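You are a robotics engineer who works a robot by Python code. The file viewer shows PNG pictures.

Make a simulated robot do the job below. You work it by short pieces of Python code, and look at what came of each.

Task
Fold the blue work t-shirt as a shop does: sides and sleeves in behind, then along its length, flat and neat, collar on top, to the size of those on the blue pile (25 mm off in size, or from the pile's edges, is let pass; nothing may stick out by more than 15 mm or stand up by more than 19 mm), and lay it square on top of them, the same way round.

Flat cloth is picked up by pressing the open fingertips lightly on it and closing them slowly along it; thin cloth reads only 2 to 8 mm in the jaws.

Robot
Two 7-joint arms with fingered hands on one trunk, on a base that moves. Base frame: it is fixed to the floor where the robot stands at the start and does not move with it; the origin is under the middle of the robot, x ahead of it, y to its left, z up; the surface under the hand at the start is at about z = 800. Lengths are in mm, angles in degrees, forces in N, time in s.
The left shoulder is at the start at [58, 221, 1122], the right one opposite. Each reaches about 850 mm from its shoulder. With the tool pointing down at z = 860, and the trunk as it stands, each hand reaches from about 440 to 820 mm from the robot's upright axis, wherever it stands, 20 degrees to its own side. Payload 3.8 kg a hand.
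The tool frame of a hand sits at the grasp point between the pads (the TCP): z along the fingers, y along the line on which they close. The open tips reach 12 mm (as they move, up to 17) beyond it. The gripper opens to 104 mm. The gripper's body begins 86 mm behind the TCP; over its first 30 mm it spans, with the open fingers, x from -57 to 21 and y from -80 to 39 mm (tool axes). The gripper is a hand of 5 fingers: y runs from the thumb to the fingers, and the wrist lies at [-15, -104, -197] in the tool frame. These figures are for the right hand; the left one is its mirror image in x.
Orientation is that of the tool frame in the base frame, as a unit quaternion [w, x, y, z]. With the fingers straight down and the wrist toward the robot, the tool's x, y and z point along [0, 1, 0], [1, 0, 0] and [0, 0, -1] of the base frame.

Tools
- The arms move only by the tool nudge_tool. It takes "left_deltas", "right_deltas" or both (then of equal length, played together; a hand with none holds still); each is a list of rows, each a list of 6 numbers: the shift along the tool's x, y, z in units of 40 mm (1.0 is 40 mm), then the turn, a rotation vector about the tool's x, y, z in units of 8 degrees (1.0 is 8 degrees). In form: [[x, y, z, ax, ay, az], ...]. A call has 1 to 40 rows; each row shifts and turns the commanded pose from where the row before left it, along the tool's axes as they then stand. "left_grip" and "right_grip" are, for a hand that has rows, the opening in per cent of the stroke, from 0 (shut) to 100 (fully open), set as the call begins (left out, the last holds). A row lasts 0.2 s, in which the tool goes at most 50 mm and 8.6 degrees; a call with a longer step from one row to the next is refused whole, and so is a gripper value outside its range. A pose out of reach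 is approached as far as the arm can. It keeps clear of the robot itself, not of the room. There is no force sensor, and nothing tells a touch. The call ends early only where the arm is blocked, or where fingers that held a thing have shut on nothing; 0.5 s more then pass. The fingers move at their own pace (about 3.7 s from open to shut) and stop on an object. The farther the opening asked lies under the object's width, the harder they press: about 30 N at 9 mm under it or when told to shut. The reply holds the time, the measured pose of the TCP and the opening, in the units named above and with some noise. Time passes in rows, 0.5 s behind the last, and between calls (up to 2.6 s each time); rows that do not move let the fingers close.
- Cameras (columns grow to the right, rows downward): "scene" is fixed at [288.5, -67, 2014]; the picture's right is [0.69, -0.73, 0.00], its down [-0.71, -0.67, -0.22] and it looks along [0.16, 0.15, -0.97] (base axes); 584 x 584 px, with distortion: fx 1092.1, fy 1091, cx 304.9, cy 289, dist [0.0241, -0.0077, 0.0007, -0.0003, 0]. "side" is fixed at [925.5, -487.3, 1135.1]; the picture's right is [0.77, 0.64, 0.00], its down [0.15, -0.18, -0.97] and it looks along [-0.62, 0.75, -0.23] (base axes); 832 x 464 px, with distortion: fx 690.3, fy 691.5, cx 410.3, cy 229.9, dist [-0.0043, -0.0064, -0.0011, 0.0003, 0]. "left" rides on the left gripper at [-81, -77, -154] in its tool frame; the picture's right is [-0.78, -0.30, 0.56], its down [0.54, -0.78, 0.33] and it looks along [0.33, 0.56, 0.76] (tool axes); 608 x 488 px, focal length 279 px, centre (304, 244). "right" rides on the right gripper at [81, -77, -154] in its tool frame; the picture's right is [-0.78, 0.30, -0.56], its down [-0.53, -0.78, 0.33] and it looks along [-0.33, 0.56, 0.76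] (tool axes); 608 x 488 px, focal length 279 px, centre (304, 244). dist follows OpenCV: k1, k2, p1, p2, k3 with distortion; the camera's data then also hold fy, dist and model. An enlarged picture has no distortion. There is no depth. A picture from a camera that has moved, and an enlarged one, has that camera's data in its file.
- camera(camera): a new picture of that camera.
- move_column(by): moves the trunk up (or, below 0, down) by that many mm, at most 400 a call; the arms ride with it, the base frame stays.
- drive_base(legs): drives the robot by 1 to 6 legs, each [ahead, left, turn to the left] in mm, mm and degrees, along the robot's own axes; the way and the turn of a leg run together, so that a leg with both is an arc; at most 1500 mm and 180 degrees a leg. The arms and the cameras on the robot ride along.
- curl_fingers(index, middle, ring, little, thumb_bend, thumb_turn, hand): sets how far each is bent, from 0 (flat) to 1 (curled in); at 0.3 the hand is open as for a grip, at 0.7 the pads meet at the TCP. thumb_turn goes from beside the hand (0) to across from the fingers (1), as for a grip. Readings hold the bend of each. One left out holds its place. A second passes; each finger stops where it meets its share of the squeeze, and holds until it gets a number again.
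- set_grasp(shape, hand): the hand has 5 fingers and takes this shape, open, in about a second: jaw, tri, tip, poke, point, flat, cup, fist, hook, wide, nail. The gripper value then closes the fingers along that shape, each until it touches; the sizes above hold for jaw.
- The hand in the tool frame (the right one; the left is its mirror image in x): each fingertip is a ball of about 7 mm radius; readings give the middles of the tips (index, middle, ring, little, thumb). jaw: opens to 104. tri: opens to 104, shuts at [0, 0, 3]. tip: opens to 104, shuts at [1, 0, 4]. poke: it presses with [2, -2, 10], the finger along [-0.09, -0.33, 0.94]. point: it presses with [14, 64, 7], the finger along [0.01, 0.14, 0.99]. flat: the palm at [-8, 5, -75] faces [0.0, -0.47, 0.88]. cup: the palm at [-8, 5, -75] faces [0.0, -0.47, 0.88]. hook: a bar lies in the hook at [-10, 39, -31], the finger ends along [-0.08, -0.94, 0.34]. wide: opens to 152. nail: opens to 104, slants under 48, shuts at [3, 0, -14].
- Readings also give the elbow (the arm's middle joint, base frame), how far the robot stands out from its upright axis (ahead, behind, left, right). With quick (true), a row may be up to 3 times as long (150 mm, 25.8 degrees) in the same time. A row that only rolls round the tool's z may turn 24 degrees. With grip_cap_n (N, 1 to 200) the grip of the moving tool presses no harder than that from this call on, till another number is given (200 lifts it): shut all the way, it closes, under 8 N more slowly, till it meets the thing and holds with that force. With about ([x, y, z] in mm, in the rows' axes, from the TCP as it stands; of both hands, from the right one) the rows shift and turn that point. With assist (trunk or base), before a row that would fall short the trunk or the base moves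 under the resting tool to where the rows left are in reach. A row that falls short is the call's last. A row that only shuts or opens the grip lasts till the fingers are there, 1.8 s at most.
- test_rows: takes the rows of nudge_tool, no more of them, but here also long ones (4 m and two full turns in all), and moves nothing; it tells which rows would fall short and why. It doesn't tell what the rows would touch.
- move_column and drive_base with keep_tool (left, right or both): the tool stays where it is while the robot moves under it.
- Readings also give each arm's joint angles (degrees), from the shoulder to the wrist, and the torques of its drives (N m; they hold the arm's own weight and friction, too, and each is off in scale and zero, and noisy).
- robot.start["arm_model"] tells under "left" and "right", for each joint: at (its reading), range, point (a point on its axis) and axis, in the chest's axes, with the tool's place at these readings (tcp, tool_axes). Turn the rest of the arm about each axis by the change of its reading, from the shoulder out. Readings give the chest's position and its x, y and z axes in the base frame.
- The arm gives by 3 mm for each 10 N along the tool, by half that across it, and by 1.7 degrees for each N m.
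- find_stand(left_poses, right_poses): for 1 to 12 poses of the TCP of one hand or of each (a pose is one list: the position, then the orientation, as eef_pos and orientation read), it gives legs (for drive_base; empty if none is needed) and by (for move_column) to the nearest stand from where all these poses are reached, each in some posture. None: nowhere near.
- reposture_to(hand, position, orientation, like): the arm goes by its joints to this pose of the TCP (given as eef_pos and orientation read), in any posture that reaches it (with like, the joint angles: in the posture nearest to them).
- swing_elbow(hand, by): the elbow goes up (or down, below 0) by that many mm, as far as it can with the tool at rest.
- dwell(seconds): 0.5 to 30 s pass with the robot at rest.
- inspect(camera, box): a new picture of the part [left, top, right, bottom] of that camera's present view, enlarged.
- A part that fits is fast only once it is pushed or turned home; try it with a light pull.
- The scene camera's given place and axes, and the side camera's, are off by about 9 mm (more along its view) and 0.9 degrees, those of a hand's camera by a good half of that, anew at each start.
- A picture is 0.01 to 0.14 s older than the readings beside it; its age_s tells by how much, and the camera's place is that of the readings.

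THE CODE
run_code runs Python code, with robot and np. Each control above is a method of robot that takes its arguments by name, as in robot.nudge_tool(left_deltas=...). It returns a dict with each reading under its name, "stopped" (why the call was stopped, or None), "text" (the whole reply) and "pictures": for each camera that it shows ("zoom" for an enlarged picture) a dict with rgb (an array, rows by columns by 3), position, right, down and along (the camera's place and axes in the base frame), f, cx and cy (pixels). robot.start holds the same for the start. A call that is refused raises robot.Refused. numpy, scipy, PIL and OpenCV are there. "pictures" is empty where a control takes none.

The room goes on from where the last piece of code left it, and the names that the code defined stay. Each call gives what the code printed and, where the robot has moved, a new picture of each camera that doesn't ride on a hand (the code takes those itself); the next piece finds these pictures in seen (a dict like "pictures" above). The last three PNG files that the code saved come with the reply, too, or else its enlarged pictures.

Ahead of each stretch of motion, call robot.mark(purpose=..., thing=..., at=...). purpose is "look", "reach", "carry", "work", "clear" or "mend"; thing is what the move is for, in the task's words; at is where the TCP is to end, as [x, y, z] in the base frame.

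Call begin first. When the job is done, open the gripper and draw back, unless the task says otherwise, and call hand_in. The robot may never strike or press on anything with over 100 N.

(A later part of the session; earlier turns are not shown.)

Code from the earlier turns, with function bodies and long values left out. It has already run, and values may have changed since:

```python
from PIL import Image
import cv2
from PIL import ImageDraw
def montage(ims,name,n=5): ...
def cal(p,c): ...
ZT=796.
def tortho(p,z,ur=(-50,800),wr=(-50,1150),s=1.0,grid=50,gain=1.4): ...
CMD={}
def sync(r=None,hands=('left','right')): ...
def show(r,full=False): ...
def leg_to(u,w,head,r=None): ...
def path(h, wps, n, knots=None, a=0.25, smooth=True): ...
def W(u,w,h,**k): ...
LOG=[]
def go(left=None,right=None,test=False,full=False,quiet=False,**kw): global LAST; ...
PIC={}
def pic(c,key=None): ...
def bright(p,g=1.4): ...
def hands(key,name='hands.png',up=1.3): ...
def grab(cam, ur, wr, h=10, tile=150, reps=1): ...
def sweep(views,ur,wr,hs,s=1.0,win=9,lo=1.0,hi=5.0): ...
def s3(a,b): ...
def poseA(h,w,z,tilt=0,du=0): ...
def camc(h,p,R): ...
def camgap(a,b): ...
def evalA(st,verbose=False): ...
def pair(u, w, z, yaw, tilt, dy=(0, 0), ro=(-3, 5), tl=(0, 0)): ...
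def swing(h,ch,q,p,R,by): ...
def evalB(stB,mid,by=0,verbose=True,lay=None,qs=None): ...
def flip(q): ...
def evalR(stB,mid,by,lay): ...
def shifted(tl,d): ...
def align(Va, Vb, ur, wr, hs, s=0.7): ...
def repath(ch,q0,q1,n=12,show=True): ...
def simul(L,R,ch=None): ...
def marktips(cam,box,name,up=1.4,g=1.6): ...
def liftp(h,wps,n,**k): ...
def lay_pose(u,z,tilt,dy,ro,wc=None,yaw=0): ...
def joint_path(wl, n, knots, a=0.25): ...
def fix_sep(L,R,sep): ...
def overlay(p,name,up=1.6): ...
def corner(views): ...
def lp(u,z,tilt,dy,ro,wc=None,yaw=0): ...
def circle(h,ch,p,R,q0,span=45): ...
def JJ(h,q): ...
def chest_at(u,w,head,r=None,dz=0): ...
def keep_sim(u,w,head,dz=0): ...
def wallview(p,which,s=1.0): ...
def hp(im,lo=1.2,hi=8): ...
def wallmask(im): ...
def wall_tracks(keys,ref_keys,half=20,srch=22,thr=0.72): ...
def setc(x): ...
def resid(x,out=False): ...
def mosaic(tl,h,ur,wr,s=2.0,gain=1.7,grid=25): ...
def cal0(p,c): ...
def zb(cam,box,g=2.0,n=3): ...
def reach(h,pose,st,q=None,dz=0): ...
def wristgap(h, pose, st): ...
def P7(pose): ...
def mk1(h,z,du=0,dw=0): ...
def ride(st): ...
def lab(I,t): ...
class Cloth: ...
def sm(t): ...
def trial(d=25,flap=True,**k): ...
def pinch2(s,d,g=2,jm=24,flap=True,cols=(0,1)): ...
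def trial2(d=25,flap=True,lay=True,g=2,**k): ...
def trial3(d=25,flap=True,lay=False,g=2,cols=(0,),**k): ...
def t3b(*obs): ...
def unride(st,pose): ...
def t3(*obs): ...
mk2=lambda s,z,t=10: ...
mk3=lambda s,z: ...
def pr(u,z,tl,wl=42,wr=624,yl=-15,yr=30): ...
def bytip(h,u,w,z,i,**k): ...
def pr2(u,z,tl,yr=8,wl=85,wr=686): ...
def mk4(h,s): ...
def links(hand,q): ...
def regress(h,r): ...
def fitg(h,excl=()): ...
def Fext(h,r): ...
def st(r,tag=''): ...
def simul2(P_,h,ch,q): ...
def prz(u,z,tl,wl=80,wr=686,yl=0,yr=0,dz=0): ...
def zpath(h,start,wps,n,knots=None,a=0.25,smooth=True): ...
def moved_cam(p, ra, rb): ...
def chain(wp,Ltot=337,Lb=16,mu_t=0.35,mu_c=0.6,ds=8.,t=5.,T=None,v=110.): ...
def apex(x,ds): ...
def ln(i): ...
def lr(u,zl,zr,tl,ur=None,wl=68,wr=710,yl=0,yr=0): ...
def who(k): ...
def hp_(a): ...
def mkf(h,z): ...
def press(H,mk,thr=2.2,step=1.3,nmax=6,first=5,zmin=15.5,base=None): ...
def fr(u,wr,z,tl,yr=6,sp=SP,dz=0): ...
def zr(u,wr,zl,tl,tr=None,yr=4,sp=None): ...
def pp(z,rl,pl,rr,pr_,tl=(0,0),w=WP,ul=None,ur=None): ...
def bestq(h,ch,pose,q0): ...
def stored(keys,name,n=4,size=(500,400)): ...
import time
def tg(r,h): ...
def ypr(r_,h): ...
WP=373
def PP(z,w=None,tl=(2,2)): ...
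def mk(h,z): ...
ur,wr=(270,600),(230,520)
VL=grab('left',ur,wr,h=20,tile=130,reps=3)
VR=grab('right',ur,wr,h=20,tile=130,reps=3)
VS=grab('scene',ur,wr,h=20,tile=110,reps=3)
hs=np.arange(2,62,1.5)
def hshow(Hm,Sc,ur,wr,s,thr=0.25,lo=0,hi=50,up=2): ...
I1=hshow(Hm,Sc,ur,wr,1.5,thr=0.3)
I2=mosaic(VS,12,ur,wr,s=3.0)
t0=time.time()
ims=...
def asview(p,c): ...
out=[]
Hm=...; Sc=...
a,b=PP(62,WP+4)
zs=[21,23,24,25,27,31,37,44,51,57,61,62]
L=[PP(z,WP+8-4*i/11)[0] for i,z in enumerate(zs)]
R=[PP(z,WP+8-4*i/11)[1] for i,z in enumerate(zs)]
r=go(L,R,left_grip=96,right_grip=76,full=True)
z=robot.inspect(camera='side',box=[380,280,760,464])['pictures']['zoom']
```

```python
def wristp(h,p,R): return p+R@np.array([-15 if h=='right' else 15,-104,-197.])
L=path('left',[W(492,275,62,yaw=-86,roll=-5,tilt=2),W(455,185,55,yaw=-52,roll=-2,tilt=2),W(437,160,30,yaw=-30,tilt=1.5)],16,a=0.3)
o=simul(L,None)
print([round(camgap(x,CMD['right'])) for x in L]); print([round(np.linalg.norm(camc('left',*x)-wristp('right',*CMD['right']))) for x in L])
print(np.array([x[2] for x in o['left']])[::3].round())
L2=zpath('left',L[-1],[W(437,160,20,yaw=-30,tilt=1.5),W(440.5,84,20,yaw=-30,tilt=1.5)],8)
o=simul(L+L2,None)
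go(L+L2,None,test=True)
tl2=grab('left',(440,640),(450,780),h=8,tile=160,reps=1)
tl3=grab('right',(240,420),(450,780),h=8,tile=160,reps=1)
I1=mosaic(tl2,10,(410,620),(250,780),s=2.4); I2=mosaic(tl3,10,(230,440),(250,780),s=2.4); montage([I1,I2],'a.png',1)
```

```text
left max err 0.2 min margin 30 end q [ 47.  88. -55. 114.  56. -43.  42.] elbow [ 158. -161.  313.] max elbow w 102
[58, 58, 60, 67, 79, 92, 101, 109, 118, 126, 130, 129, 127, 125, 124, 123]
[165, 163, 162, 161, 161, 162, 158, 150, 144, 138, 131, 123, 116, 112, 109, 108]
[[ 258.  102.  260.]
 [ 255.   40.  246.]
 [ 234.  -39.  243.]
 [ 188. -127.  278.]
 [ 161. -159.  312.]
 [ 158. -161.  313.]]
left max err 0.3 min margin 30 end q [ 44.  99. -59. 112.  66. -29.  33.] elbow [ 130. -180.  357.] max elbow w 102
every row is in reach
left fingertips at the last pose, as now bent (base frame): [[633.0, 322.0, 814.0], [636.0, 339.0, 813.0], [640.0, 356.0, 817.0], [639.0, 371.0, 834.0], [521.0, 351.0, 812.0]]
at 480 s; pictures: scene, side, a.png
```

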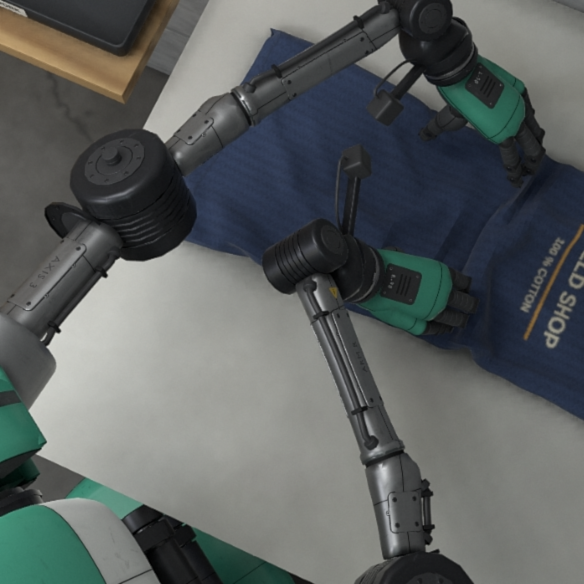

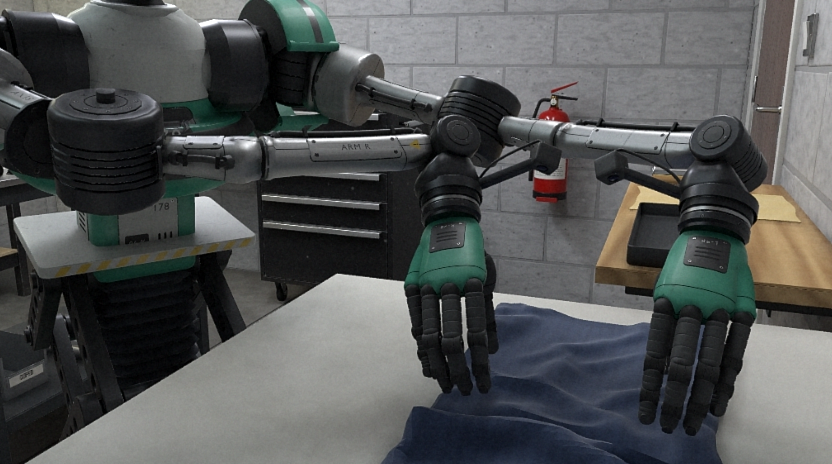

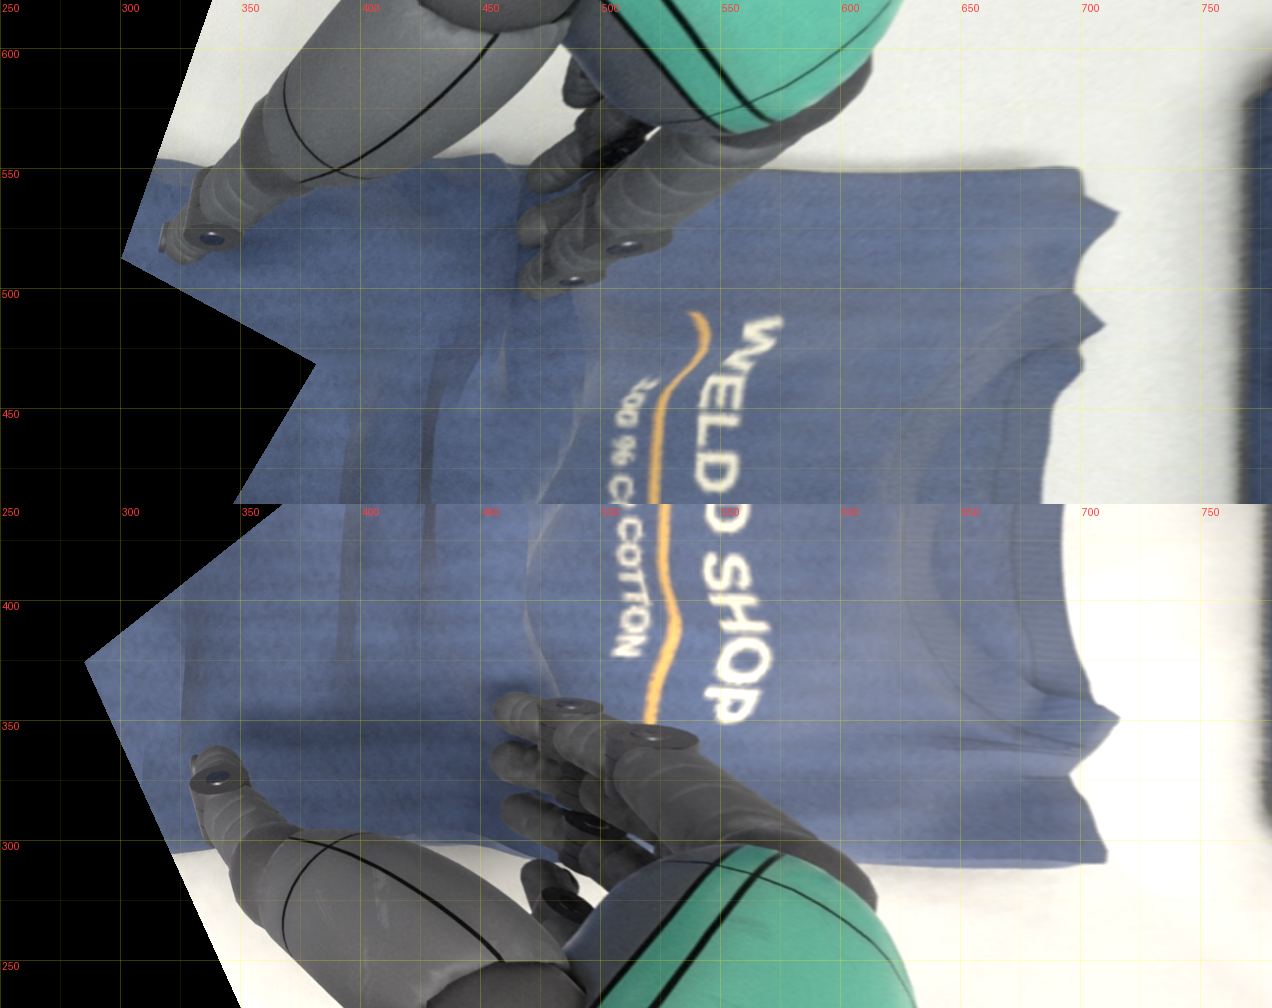

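```python
robot.mark(purpose='mend',thing='blue work t-shirt',at=[float(x) for x in W(440,92,20)[0]])
L=path('left',[W(492,275,62,yaw=-86,roll=-5,tilt=2),W(455,185,55,yaw=-52,roll=-2,tilt=2),W(436,158,33,yaw=-30,tilt=1.2),W(436,158,23,yaw=-30,tilt=1.2)],18,a=0.3)
r=go(L,None); st(r)
base={'left':Fext('left',r)[2]}
H={'left':21.0}
r=press(H,lambda h,z:W(436,158,z,yaw=-30,tilt=1.2),thr=1.8,step=1.2,nmax=4,first=1,zmin=16,base=base)
print(H,base); show(r,True)
tortho(cal(pic('scene'),'scene'),ZT+8,ur=(200,660),wr=(0,700),s=1.8).save('c.png'); hands('j6')
```

```text
t 484.7 stopped None base [-188.2  230.3] -31.9 chest z 1133.0
left [435.1 159.6  22.8] w=99.1 elbow [ 159. -161.  312.] err [-0.9  1.6 -0.2] rot [0.1 0.  0.4]
right [348.7 378.6  61.7] w=78.3 elbow [ 23. 486. 258.] err [-0.3  0.6 -0.3] rot [ 0.1 -0.   0.1]
 t 484.7 stop None | l [435.1 159.6  22.8] err [-1.  2. -0.] F [ 0.7 -0.1 -1.2] w 99.1 | r [348.7 378.6  61.7] err [-0.  1. -0.] F [ 0.1 -0.  -0.4] w 78.3
0 | left cmd 21.0 [435.4 159.2  21.5] F [-0.9 -1.4  1.2] w 99.1
{'left': 21.0} {'left': np.float64(-1.2)}
t 485.2 stopped None base [-188.2  230.3] -31.9 chest z 1133.0
left [435.4 159.2  21.5] w=99.1 elbow [ 159. -160.  311.] err [-0.6  1.2  0.5] rot [0.1 0.  0.2]
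   q [48.3, 87.4, -57.1, 113.2, 55.2, -42.3, 42.2] tq [8.04, 7.85, 8.07, 0.54, -0.34, 0.71, -0.12] 
   tips [[-5.9, 56.8, 2.6], [10.3, 57.5, 4.3], [27.6, 57.0, 0.1], [42.6, 54.0, -17.1], [-1.0, -58.0, 2.1]] bend [0.32, 0.32, 0.32, 0.33, 0.31, 0.97]
right [348.7 378.6  61.6] w=78.3 elbow [ 23. 486. 258.] err [-0.3  0.6 -0.4] rot [ 0.1 -0.   0.1]
   q [83.4, -16.6, -86.3, 60.4, 33.8, -103.6, 127.8] tq [13.63, -2.56, 6.43, 2.08, -0.65, -0.24, -0.01] 
   tips [[5.6, 47.1, 4.1], [-11.1, 47.2, 4.1], [-26.6, 46.8, -0.2], [-42.1, 44.2, -13.2], [-0.4, -47.8, 2.6]] bend [0.39, 0.4, 0.39, 0.43, 0.41, 0.99]
at 485 s; pictures: scene, side, c.png, hands.png
```

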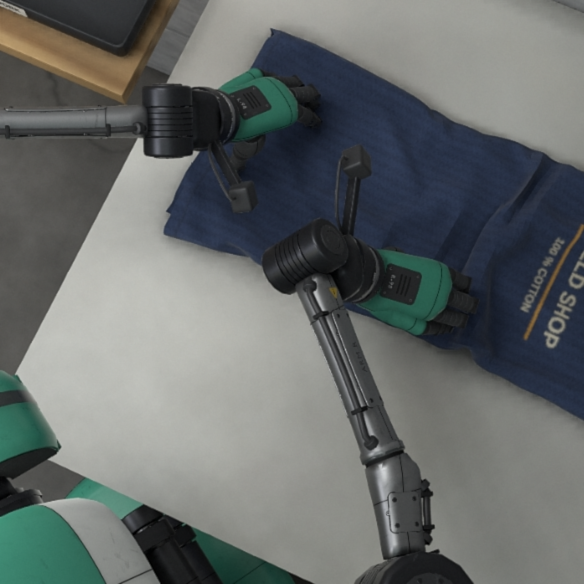

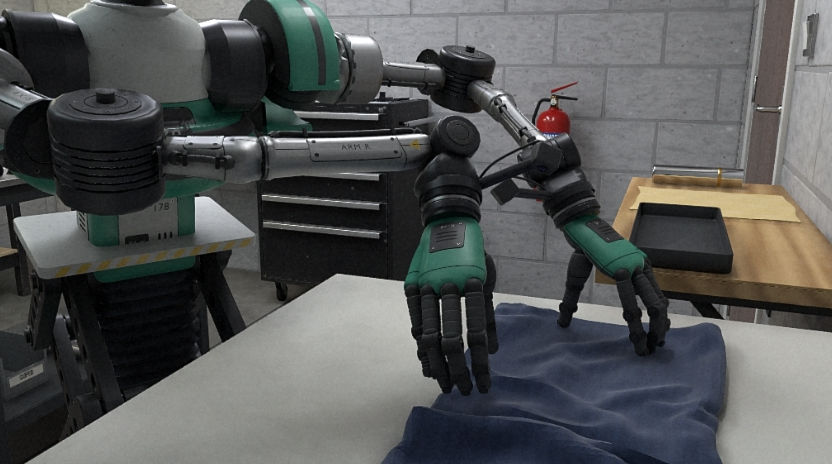

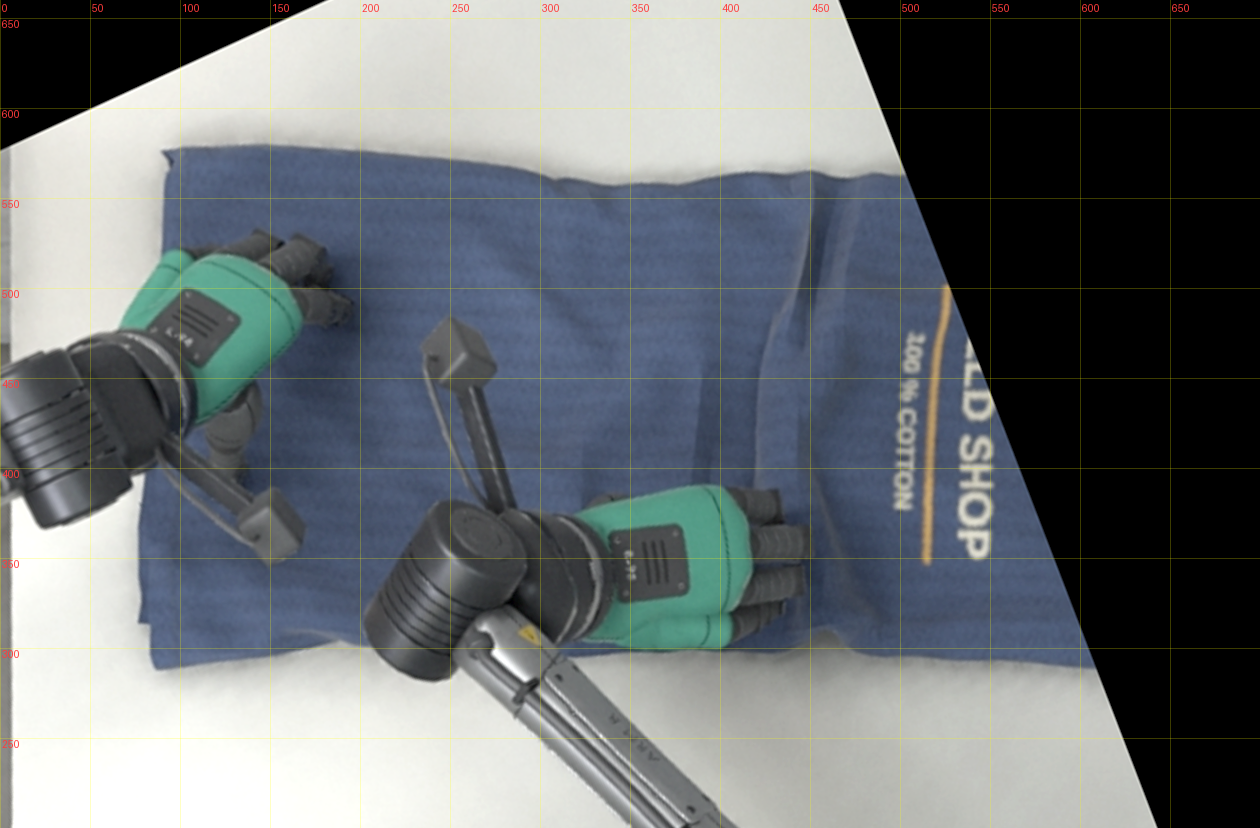

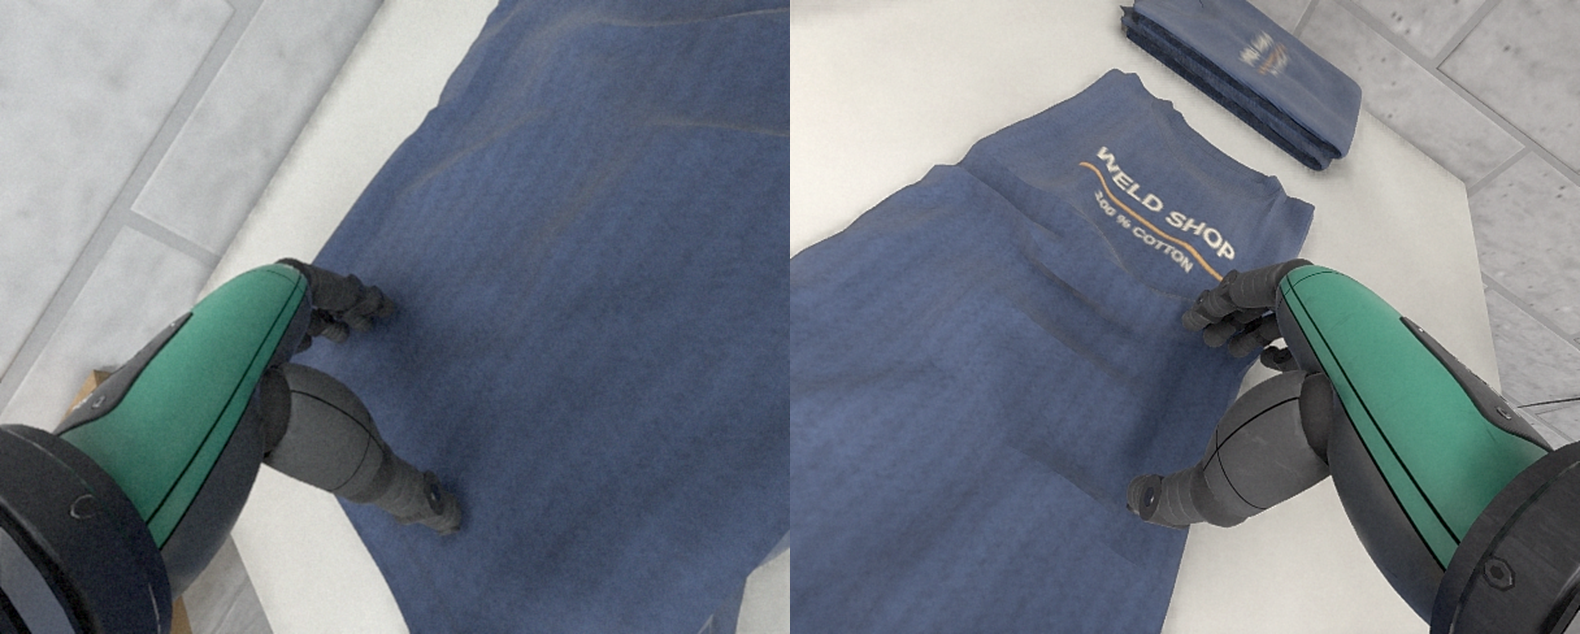

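```python
L=path('left',[W(436,156,20,yaw=-30,tilt=1.2),W(430,98,20,yaw=-27.8,tilt=1.2)],12,knots=[0,0.08,1],a=0.25)
r=go(L,None); st(r)
tortho(cal(pic('scene'),'scene'),ZT+8,ur=(200,660),wr=(0,700),s=1.8).save('c.png'); hands('j7')
z=robot.inspect(camera='side',box=[380,280,760,464])['pictures']['zoom']; bright(z,1.8).save('a.png')
```

```text
t 487.9 stopped None base [-188.2  230.3] -31.9 chest z 1133.0
left [429.   99.   20.1] w=99.1 elbow [ 132. -180.  353.] err [-1.   1.   0.1] rot [ 0.1 -0.1  0. ]
right [348.6 378.5  61.7] w=78.3 elbow [ 23. 486. 258.] err [-0.4  0.5 -0.3] rot [ 0.1 -0.   0.1]
 t 487.9 stop None | l [429.   99.   20.1] err [-1.  1.  0.] F [ 0.9 -0.6 -0.3] w 99.1 | r [348.6 378.5  61.7] err [-0.  0. -0.] F [ 0.  -0.2 -0.3] w 78.3
at 488 s; pictures: scene, side, c.png, hands.png, a.png
```

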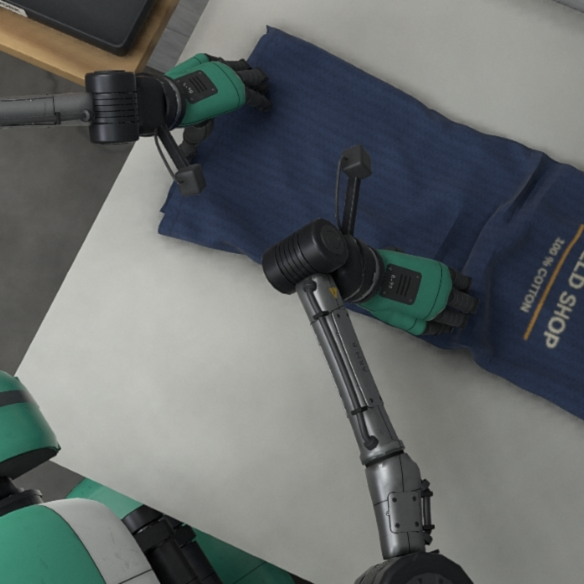

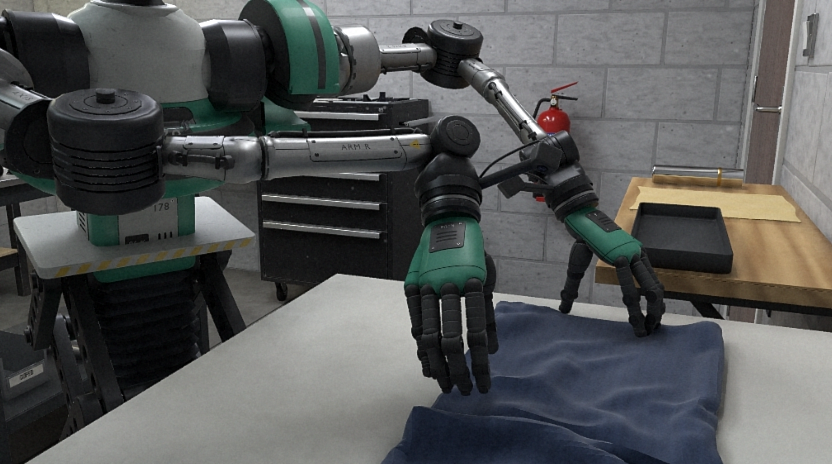

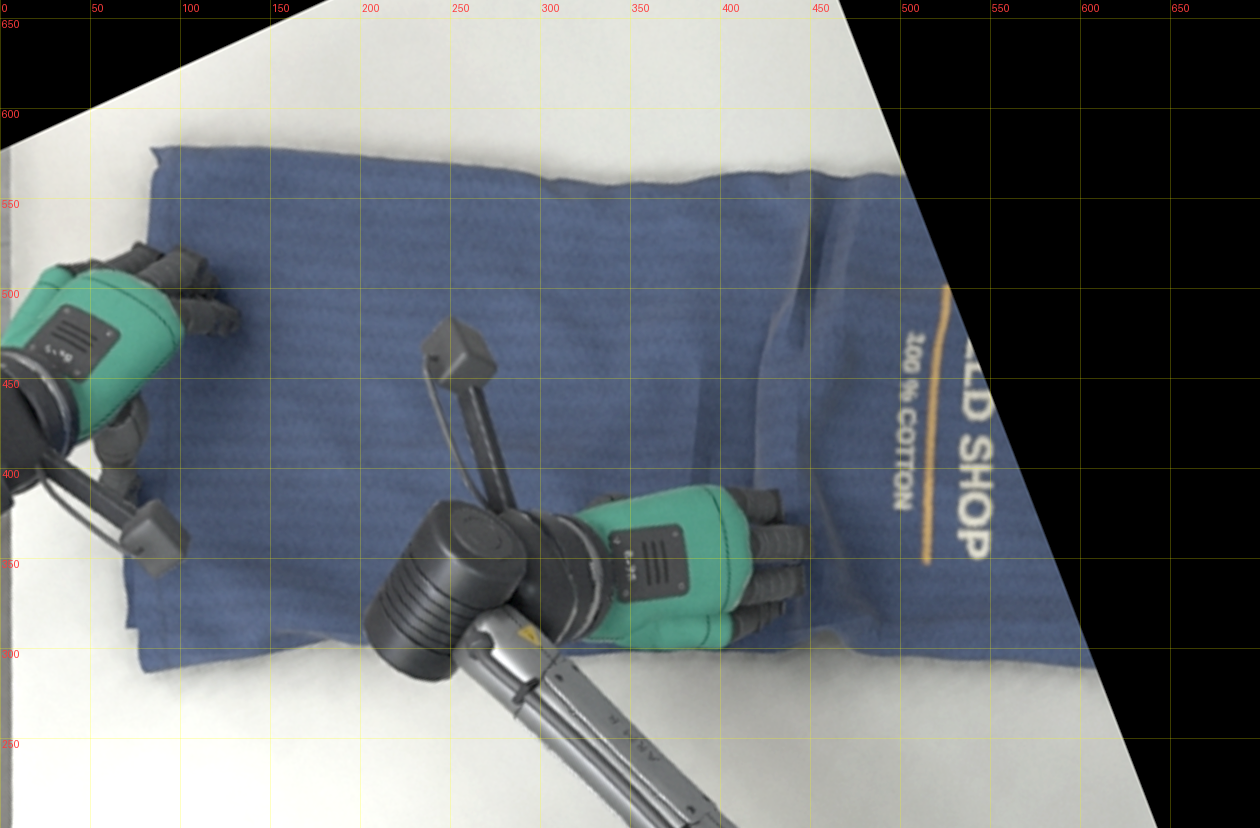

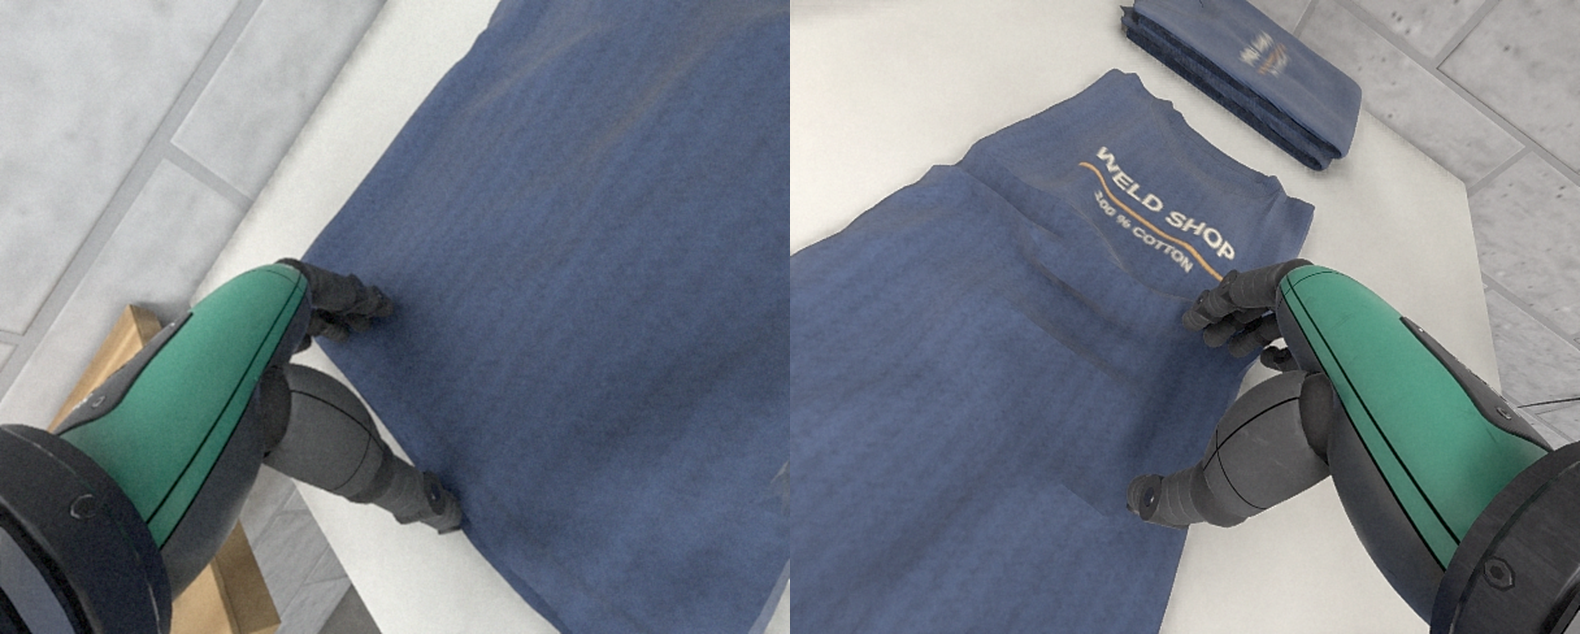

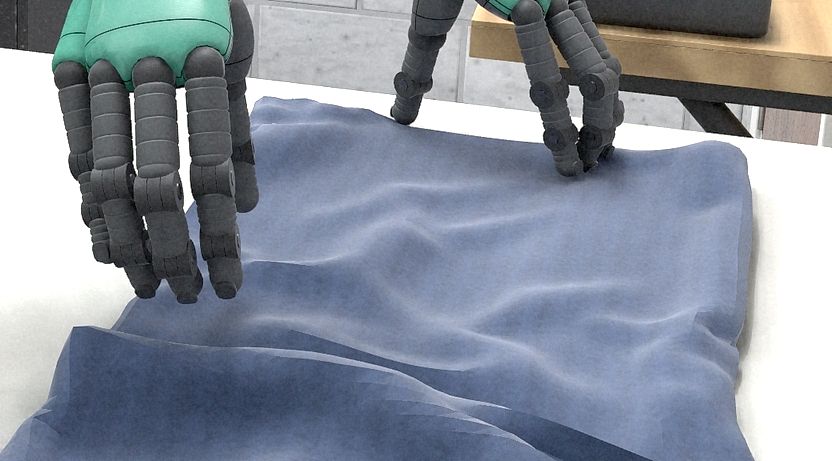

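```python
L=path('left',[W(430,108,31,yaw=-22,tilt=1.2),W(434,126,30,yaw=-8,tilt=1.2),W(434,128,19.3,yaw=-6,tilt=1.2)],9,a=0.3)
L2=zpath('left',L[-1],[W(428,74,18,yaw=-4,tilt=1.2)],8)
o=simul(L+L2,None); print([round(np.linalg.norm(camc('left',*x)-wristp('right',*CMD['right']))) for x in L])
t=go(L+L2,None,test=True)
if 'every row is in reach' in t['text']:
    r=go(L,None); st(r)
    H={'left':18.1}
    r=press(H,lambda h,z:W(434,128,z,yaw=-6,tilt=1.2),thr=3.0,step=1.1,nmax=3,first=1,zmin=15,base={'left':-1.0})
    print(H); show(r,True)
    tortho(cal(pic('scene'),'scene'),ZT+8,ur=(200,660),wr=(0,700),s=1.8).save('c.png')
```

```text
left max err 0.1 min margin 25 end q [ 46.  98. -61. 119.  42. -48.  76.] elbow [ 132. -180.  352.] max elbow w -162
[155, 145, 135, 126, 119, 113, 109, 112, 113]
every row is in reach
left fingertips at the last pose, as now bent (base frame): [[620.0, 353.0, 812.0], [616.0, 370.0, 811.0], [611.0, 386.0, 815.0], [604.0, 400.0, 832.0], [507.0, 330.0, 811.0]]
t 490.0 stopped None base [-188.2  230.3] -31.9 chest z 1133.0
left [434.2 129.1  20.4] w=99.3 elbow [ 157. -162.  313.] err [0.2 1.1 1.1] rot [ 0.1 -0.  -0.2]
right [348.6 378.5  61.7] w=78.3 elbow [ 23. 486. 258.] err [-0.4  0.5 -0.3] rot [ 0.1 -0.   0.1]
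 t 490.0 stop None | l [434.2 129.1  20.4] err [0. 1. 1.] F [ 0.9 -0.2 -0.3] w 99.3 | r [348.6 378.5  61.7] err [-0.  0. -0.] F [ 0.3  0.3 -0.9] w 78.3
0 | left cmd 18.1 [434.  129.2  19.2] F [ 0.  -1.3  2.8] w 99.4
{'left': 18.1}
t 490.7 stopped None base [-188.2  230.3] -31.9 chest z 1133.0
left [434.  129.2  19.2] w=99.4 elbow [ 157. -162.  313.] err [0.  1.2 1.1] rot [ 0.1 -0.1 -0. ]
   q [47.1, 87.9, -57.2, 117.6, 41.2, -56.7, 73.3] tq [6.8, 7.54, 6.79, 0.77, -0.39, 0.31, -0.11] 
   tips [[-5.9, 56.8, 2.6], [10.3, 57.5, 4.3], [27.6, 57.0, 0.1], [42.6, 54.0, -17.1], [-1.0, -58.0, 2.1]] bend [0.32, 0.32, 0.32, 0.33, 0.31, 0.97]
right [348.5 378.6  61.7] w=78.3 elbow [ 23. 486. 258.] err [-0.5  0.6 -0.3] rot [ 0.1 -0.   0.1]
   q [83.4, -16.6, -86.3, 60.3, 33.8, -103.6, 127.8] tq [13.7, -2.83, 6.28, 1.88, -0.63, -0.22, -0.01] 
   tips [[5.6, 47.1, 4.1], [-11.1, 47.2, 4.1], [-26.6, 46.8, -0.2], [-42.1, 44.2, -13.2], [-0.4, -47.8, 2.6]] bend [0.39, 0.4, 0.39, 0.43, 0.41, 0.99]
at 491 s; pictures: scene, side, c.png
```

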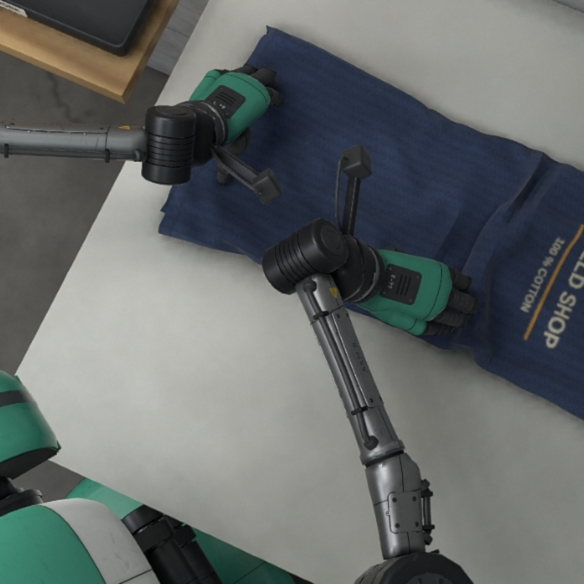

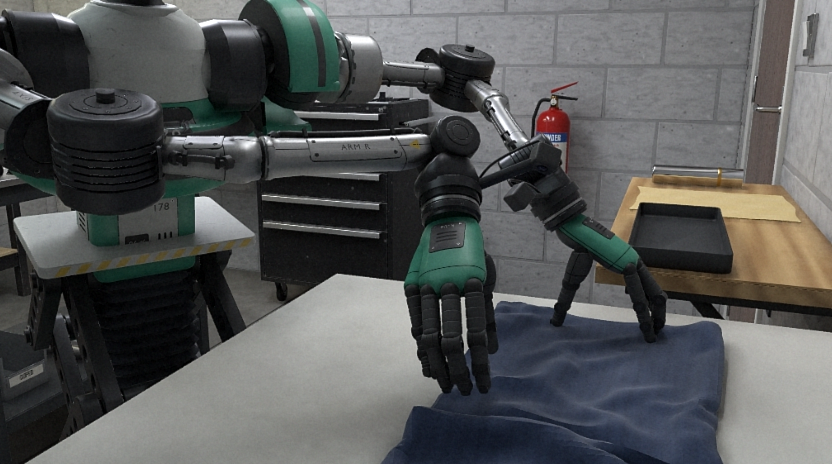

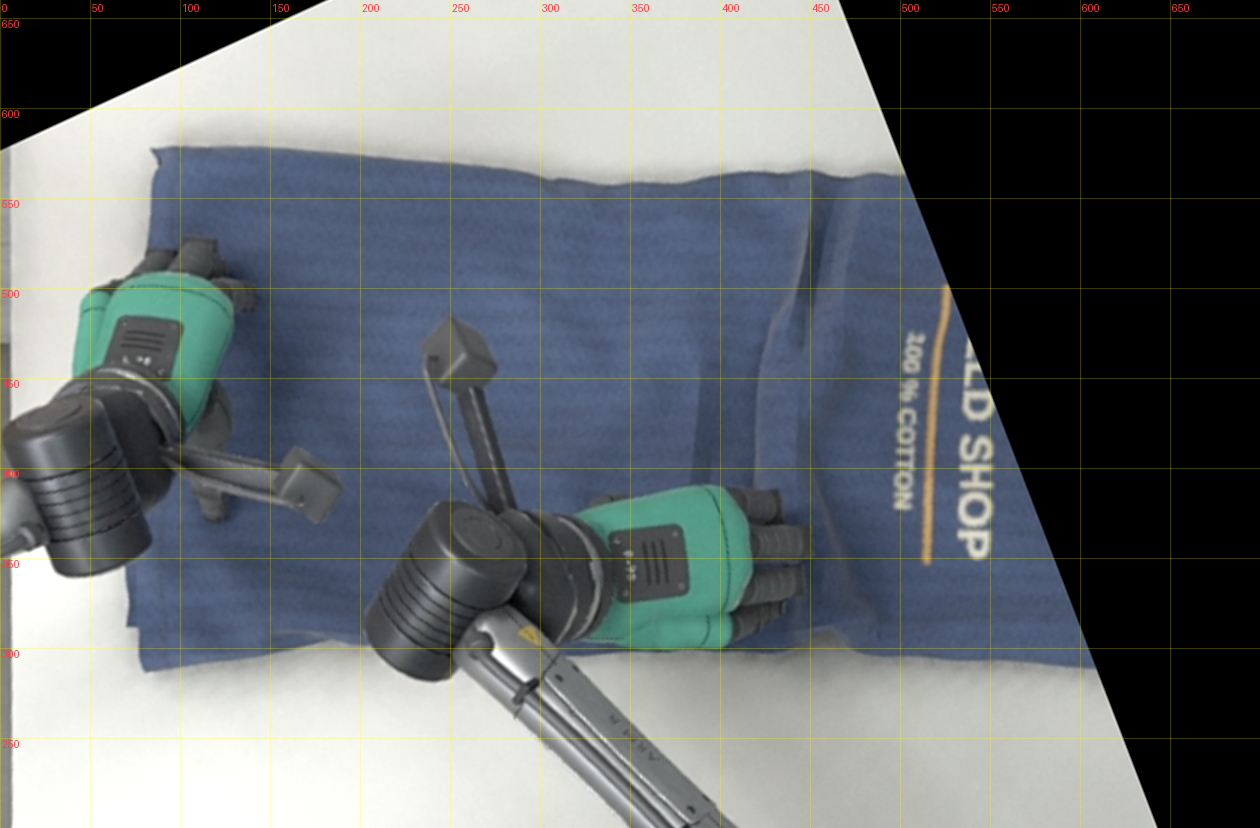

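```python
robot.mark(purpose='mend',thing='blue work t-shirt',at=[float(x) for x in W(428,74,17.5)[0]])
L=path('left',[W(433.4,123,17.3,yaw=-5.8,tilt=1.2),W(428,74,17.2,yaw=-3.6,tilt=1.2)],11,knots=[0,0.1,1],a=0.25)
r=go(L,None); st(r)
tortho(cal(pic('scene'),'scene'),ZT+8,ur=(200,660),wr=(-20,680),s=1.8).save('c.png'); hands('j7')
z=robot.inspect(camera='side',box=[380,280,760,464])['pictures']['zoom']; bright(z,1.8).save('a.png')
```

```text
t 493.2 stopped None base [-188.2  230.3] -31.9 chest z 1133.0
left [427.   76.2  19.1] w=93.2 elbow [ 133. -180.  352.] err [-1.   2.2  1.9] rot [ 0.  -0.2  0. ]
right [348.4 378.8  61.8] w=78.3 elbow [ 23. 486. 258.] err [-0.6  0.8 -0.2] rot [ 0.1 -0.   0.1]
 t 493.2 stop None | l [427.   76.2  19.1] err [-1.  2.  2.] F [2.  1.  2.1] w 93.2 | r [348.4 378.8  61.8] err [-1.  1. -0.] F [ 0.4  0.6 -1.1] w 78.3
at 495 s; pictures: scene, side, c.png, hands.png, a.png
```

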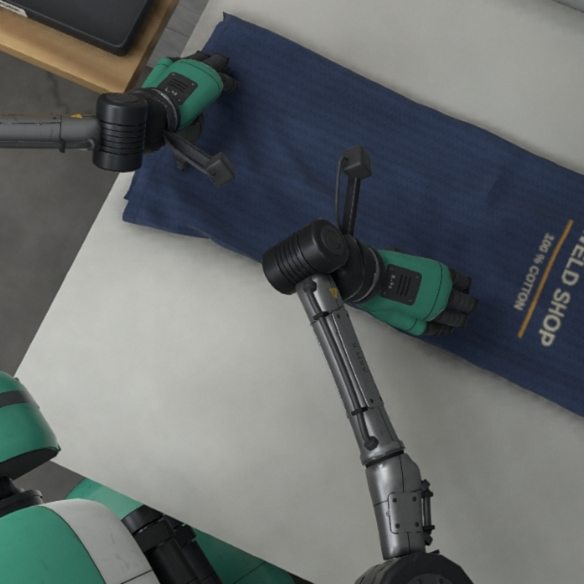

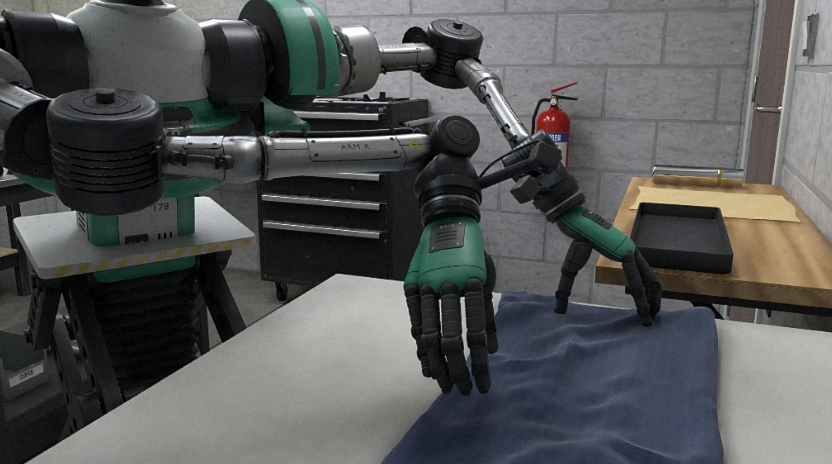

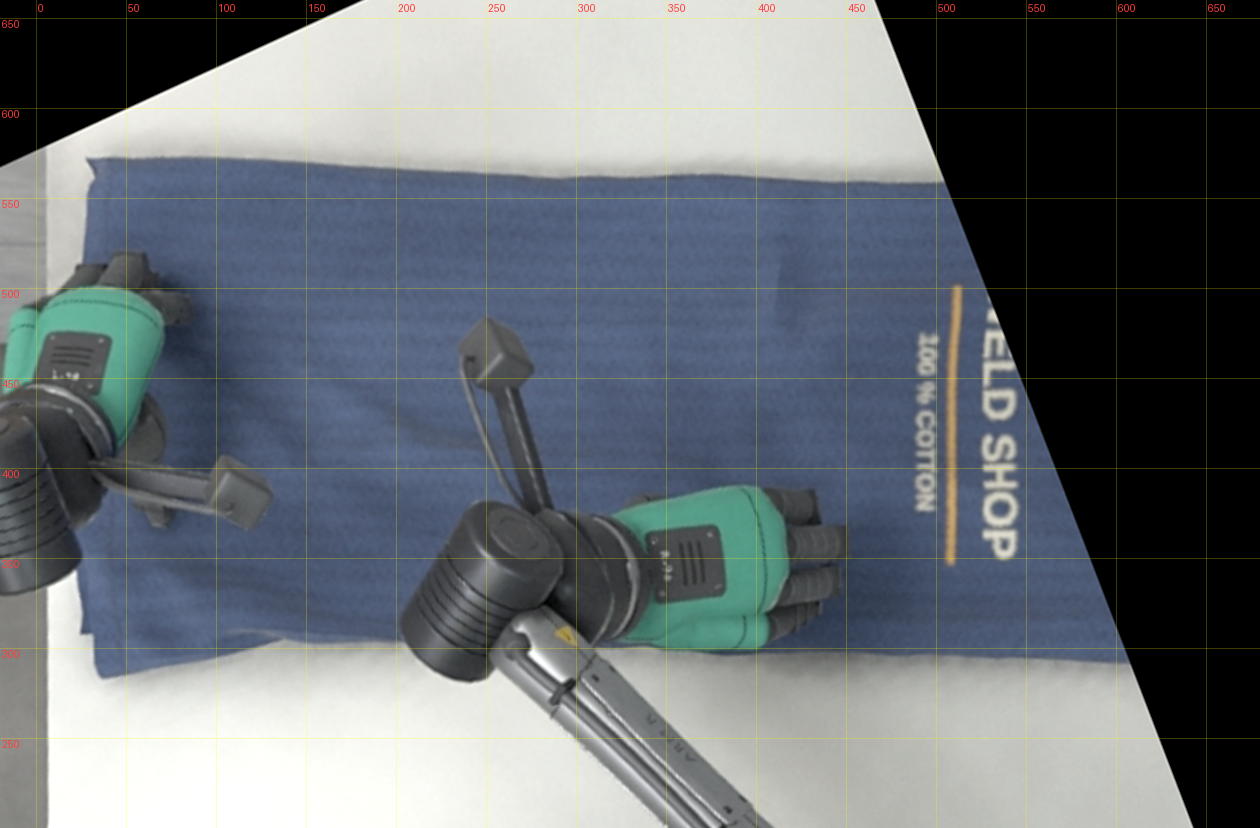

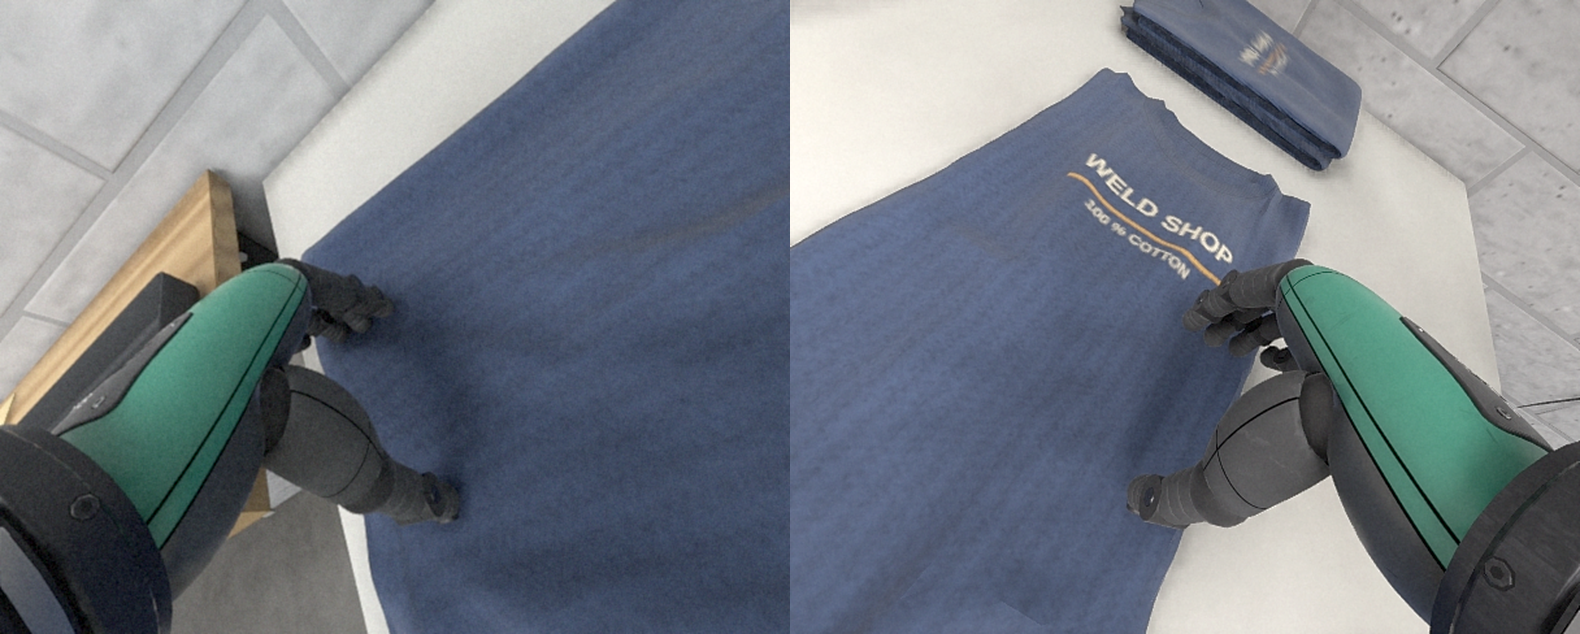

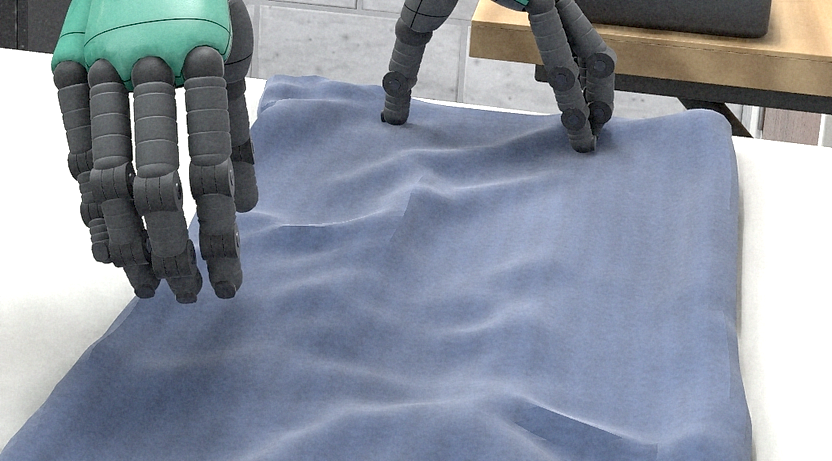

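```python
CFG=(3,4.5,13.5,6.5); UL,UR=508,349; WP=341
a,b=PP(60,WP+36)
robot.mark(purpose='reach',thing='blue work t-shirt',at=[float(x) for x in PP(20)[0][0]])
L=path('left',[W(429,78,45,yaw=-6,tilt=1.2),W(462,170,66,yaw=-50,roll=-1,tilt=2),W(500,275,64,yaw=-88,roll=-3,tilt=2),a],20,a=0.3)
o=simul(L,None)
print([round(camgap(x,CMD['right'])) for x in L]); print([round(np.linalg.norm(camc('left',*x)-wristp('right',*CMD['right']))) for x in L])
t=go(L,None,test=True)
if 'every row is in reach' in t['text'] and min(camgap(x,CMD['right']) for x in L)>50:
    r=go(L,None,left_grip=76); st(r)
    if not r['stopped']:
        r=robot.drive_base(legs=[leg_to(-187.5,194,-32)]); LAST=r; LOG.append(r); sync(); show(r,True)
        hands('j8'); pic('side','j8'); pic('scene','j8')
        tl2=grab('left',(440,640),(220,750),h=8,tile=160,reps=1)
        tl3=grab('right',(240,420),(220,750),h=8,tile=160,reps=1)
        I1=mosaic(tl2,8,(410,620),(220,750),s=2.4); I2=mosaic(tl3,8,(230,440),(220,750),s=2.4); montage([I1,I2],'a.png',1)
```

```text
left max err 0.3 min margin 23 end q [ 79.  29. -52.  37.  93. -76. -63.] elbow [256. 103. 257.] max elbow w 103
[148, 145, 142, 147, 150, 149, 145, 140, 135, 128, 120, 112, 105, 96, 80, 68, 60, 57, 56, 56]
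[148, 143, 139, 139, 140, 138, 137, 137, 138, 142, 148, 155, 163, 167, 164, 162, 162, 162, 163, 163]
every row is in reach
left fingertips at the last pose, as now bent (base frame): [[745.0, 28.0, 855.0], [761.0, 32.0, 854.0], [778.0, 36.0, 857.0], [793.0, 44.0, 874.0], [722.0, 137.0, 851.0]]
t 500.1 stopped None base [-188.2  230.3] -31.9 chest z 1132.5
left [507.6 376.6  60.6] w=77.7 elbow [258. 100. 257.] err [-0.4  0.6  0.6] rot [-0.2 -0.  -0. ]
right [348.6 378.4  61.7] w=78.3 elbow [ 23. 486. 258.] err [-0.4  0.4 -0.3] rot [ 0.1 -0.   0.1]
 t 500.1 stop None | l [507.6 376.6  60.6] err [-0.  1.  1.] F [-0.5 -0.6 -0.2] w 77.7 | r [348.6 378.4  61.7] err [-0.  0. -0.] F [ 0.   0.  -0.6] w 78.3
t 501.4 stopped None base [-190.7  189.9] -32.0 chest z 1132.5
left [507.7 340.3  60.7] w=77.7 elbow [259.  64. 257.] err [0. 0. 0.] rot [0. 0. 0.]
   q [79.8, 29.2, -53.6, 38.4, 94.7, -75.1, -62.8] tq [17.76, 1.68, 5.02, 3.89, 0.75, 0.41, -0.11] 
   tips [[-5.2, 46.0, 3.6], [10.6, 46.4, 4.1], [27.1, 47.0, -0.6], [42.8, 48.7, -14.4], [0.5, -47.9, 2.9]] bend [0.4, 0.4, 0.4, 0.4, 0.4, 0.98]
right [348.7 342.   62.1] w=78.3 elbow [ 23. 451. 258.] err [0. 0. 0.] rot [0. 0. 0.]
   q [83.5, -16.6, -86.2, 60.5, 33.9, -103.7, 127.8] tq [13.77, -2.28, 5.92, 1.66, -0.67, -0.23, -0.01] 
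   tips [[5.6, 47.1, 4.1], [-11.1, 47.2, 4.1], [-26.6, 46.8, -0.2], [-42.1, 44.2, -13.2], [-0.4, -47.8, 2.6]] bend [0.39, 0.4, 0.39, 0.43, 0.41, 0.99]
at 501 s; pictures: scene, side, hands.png, a.png
```

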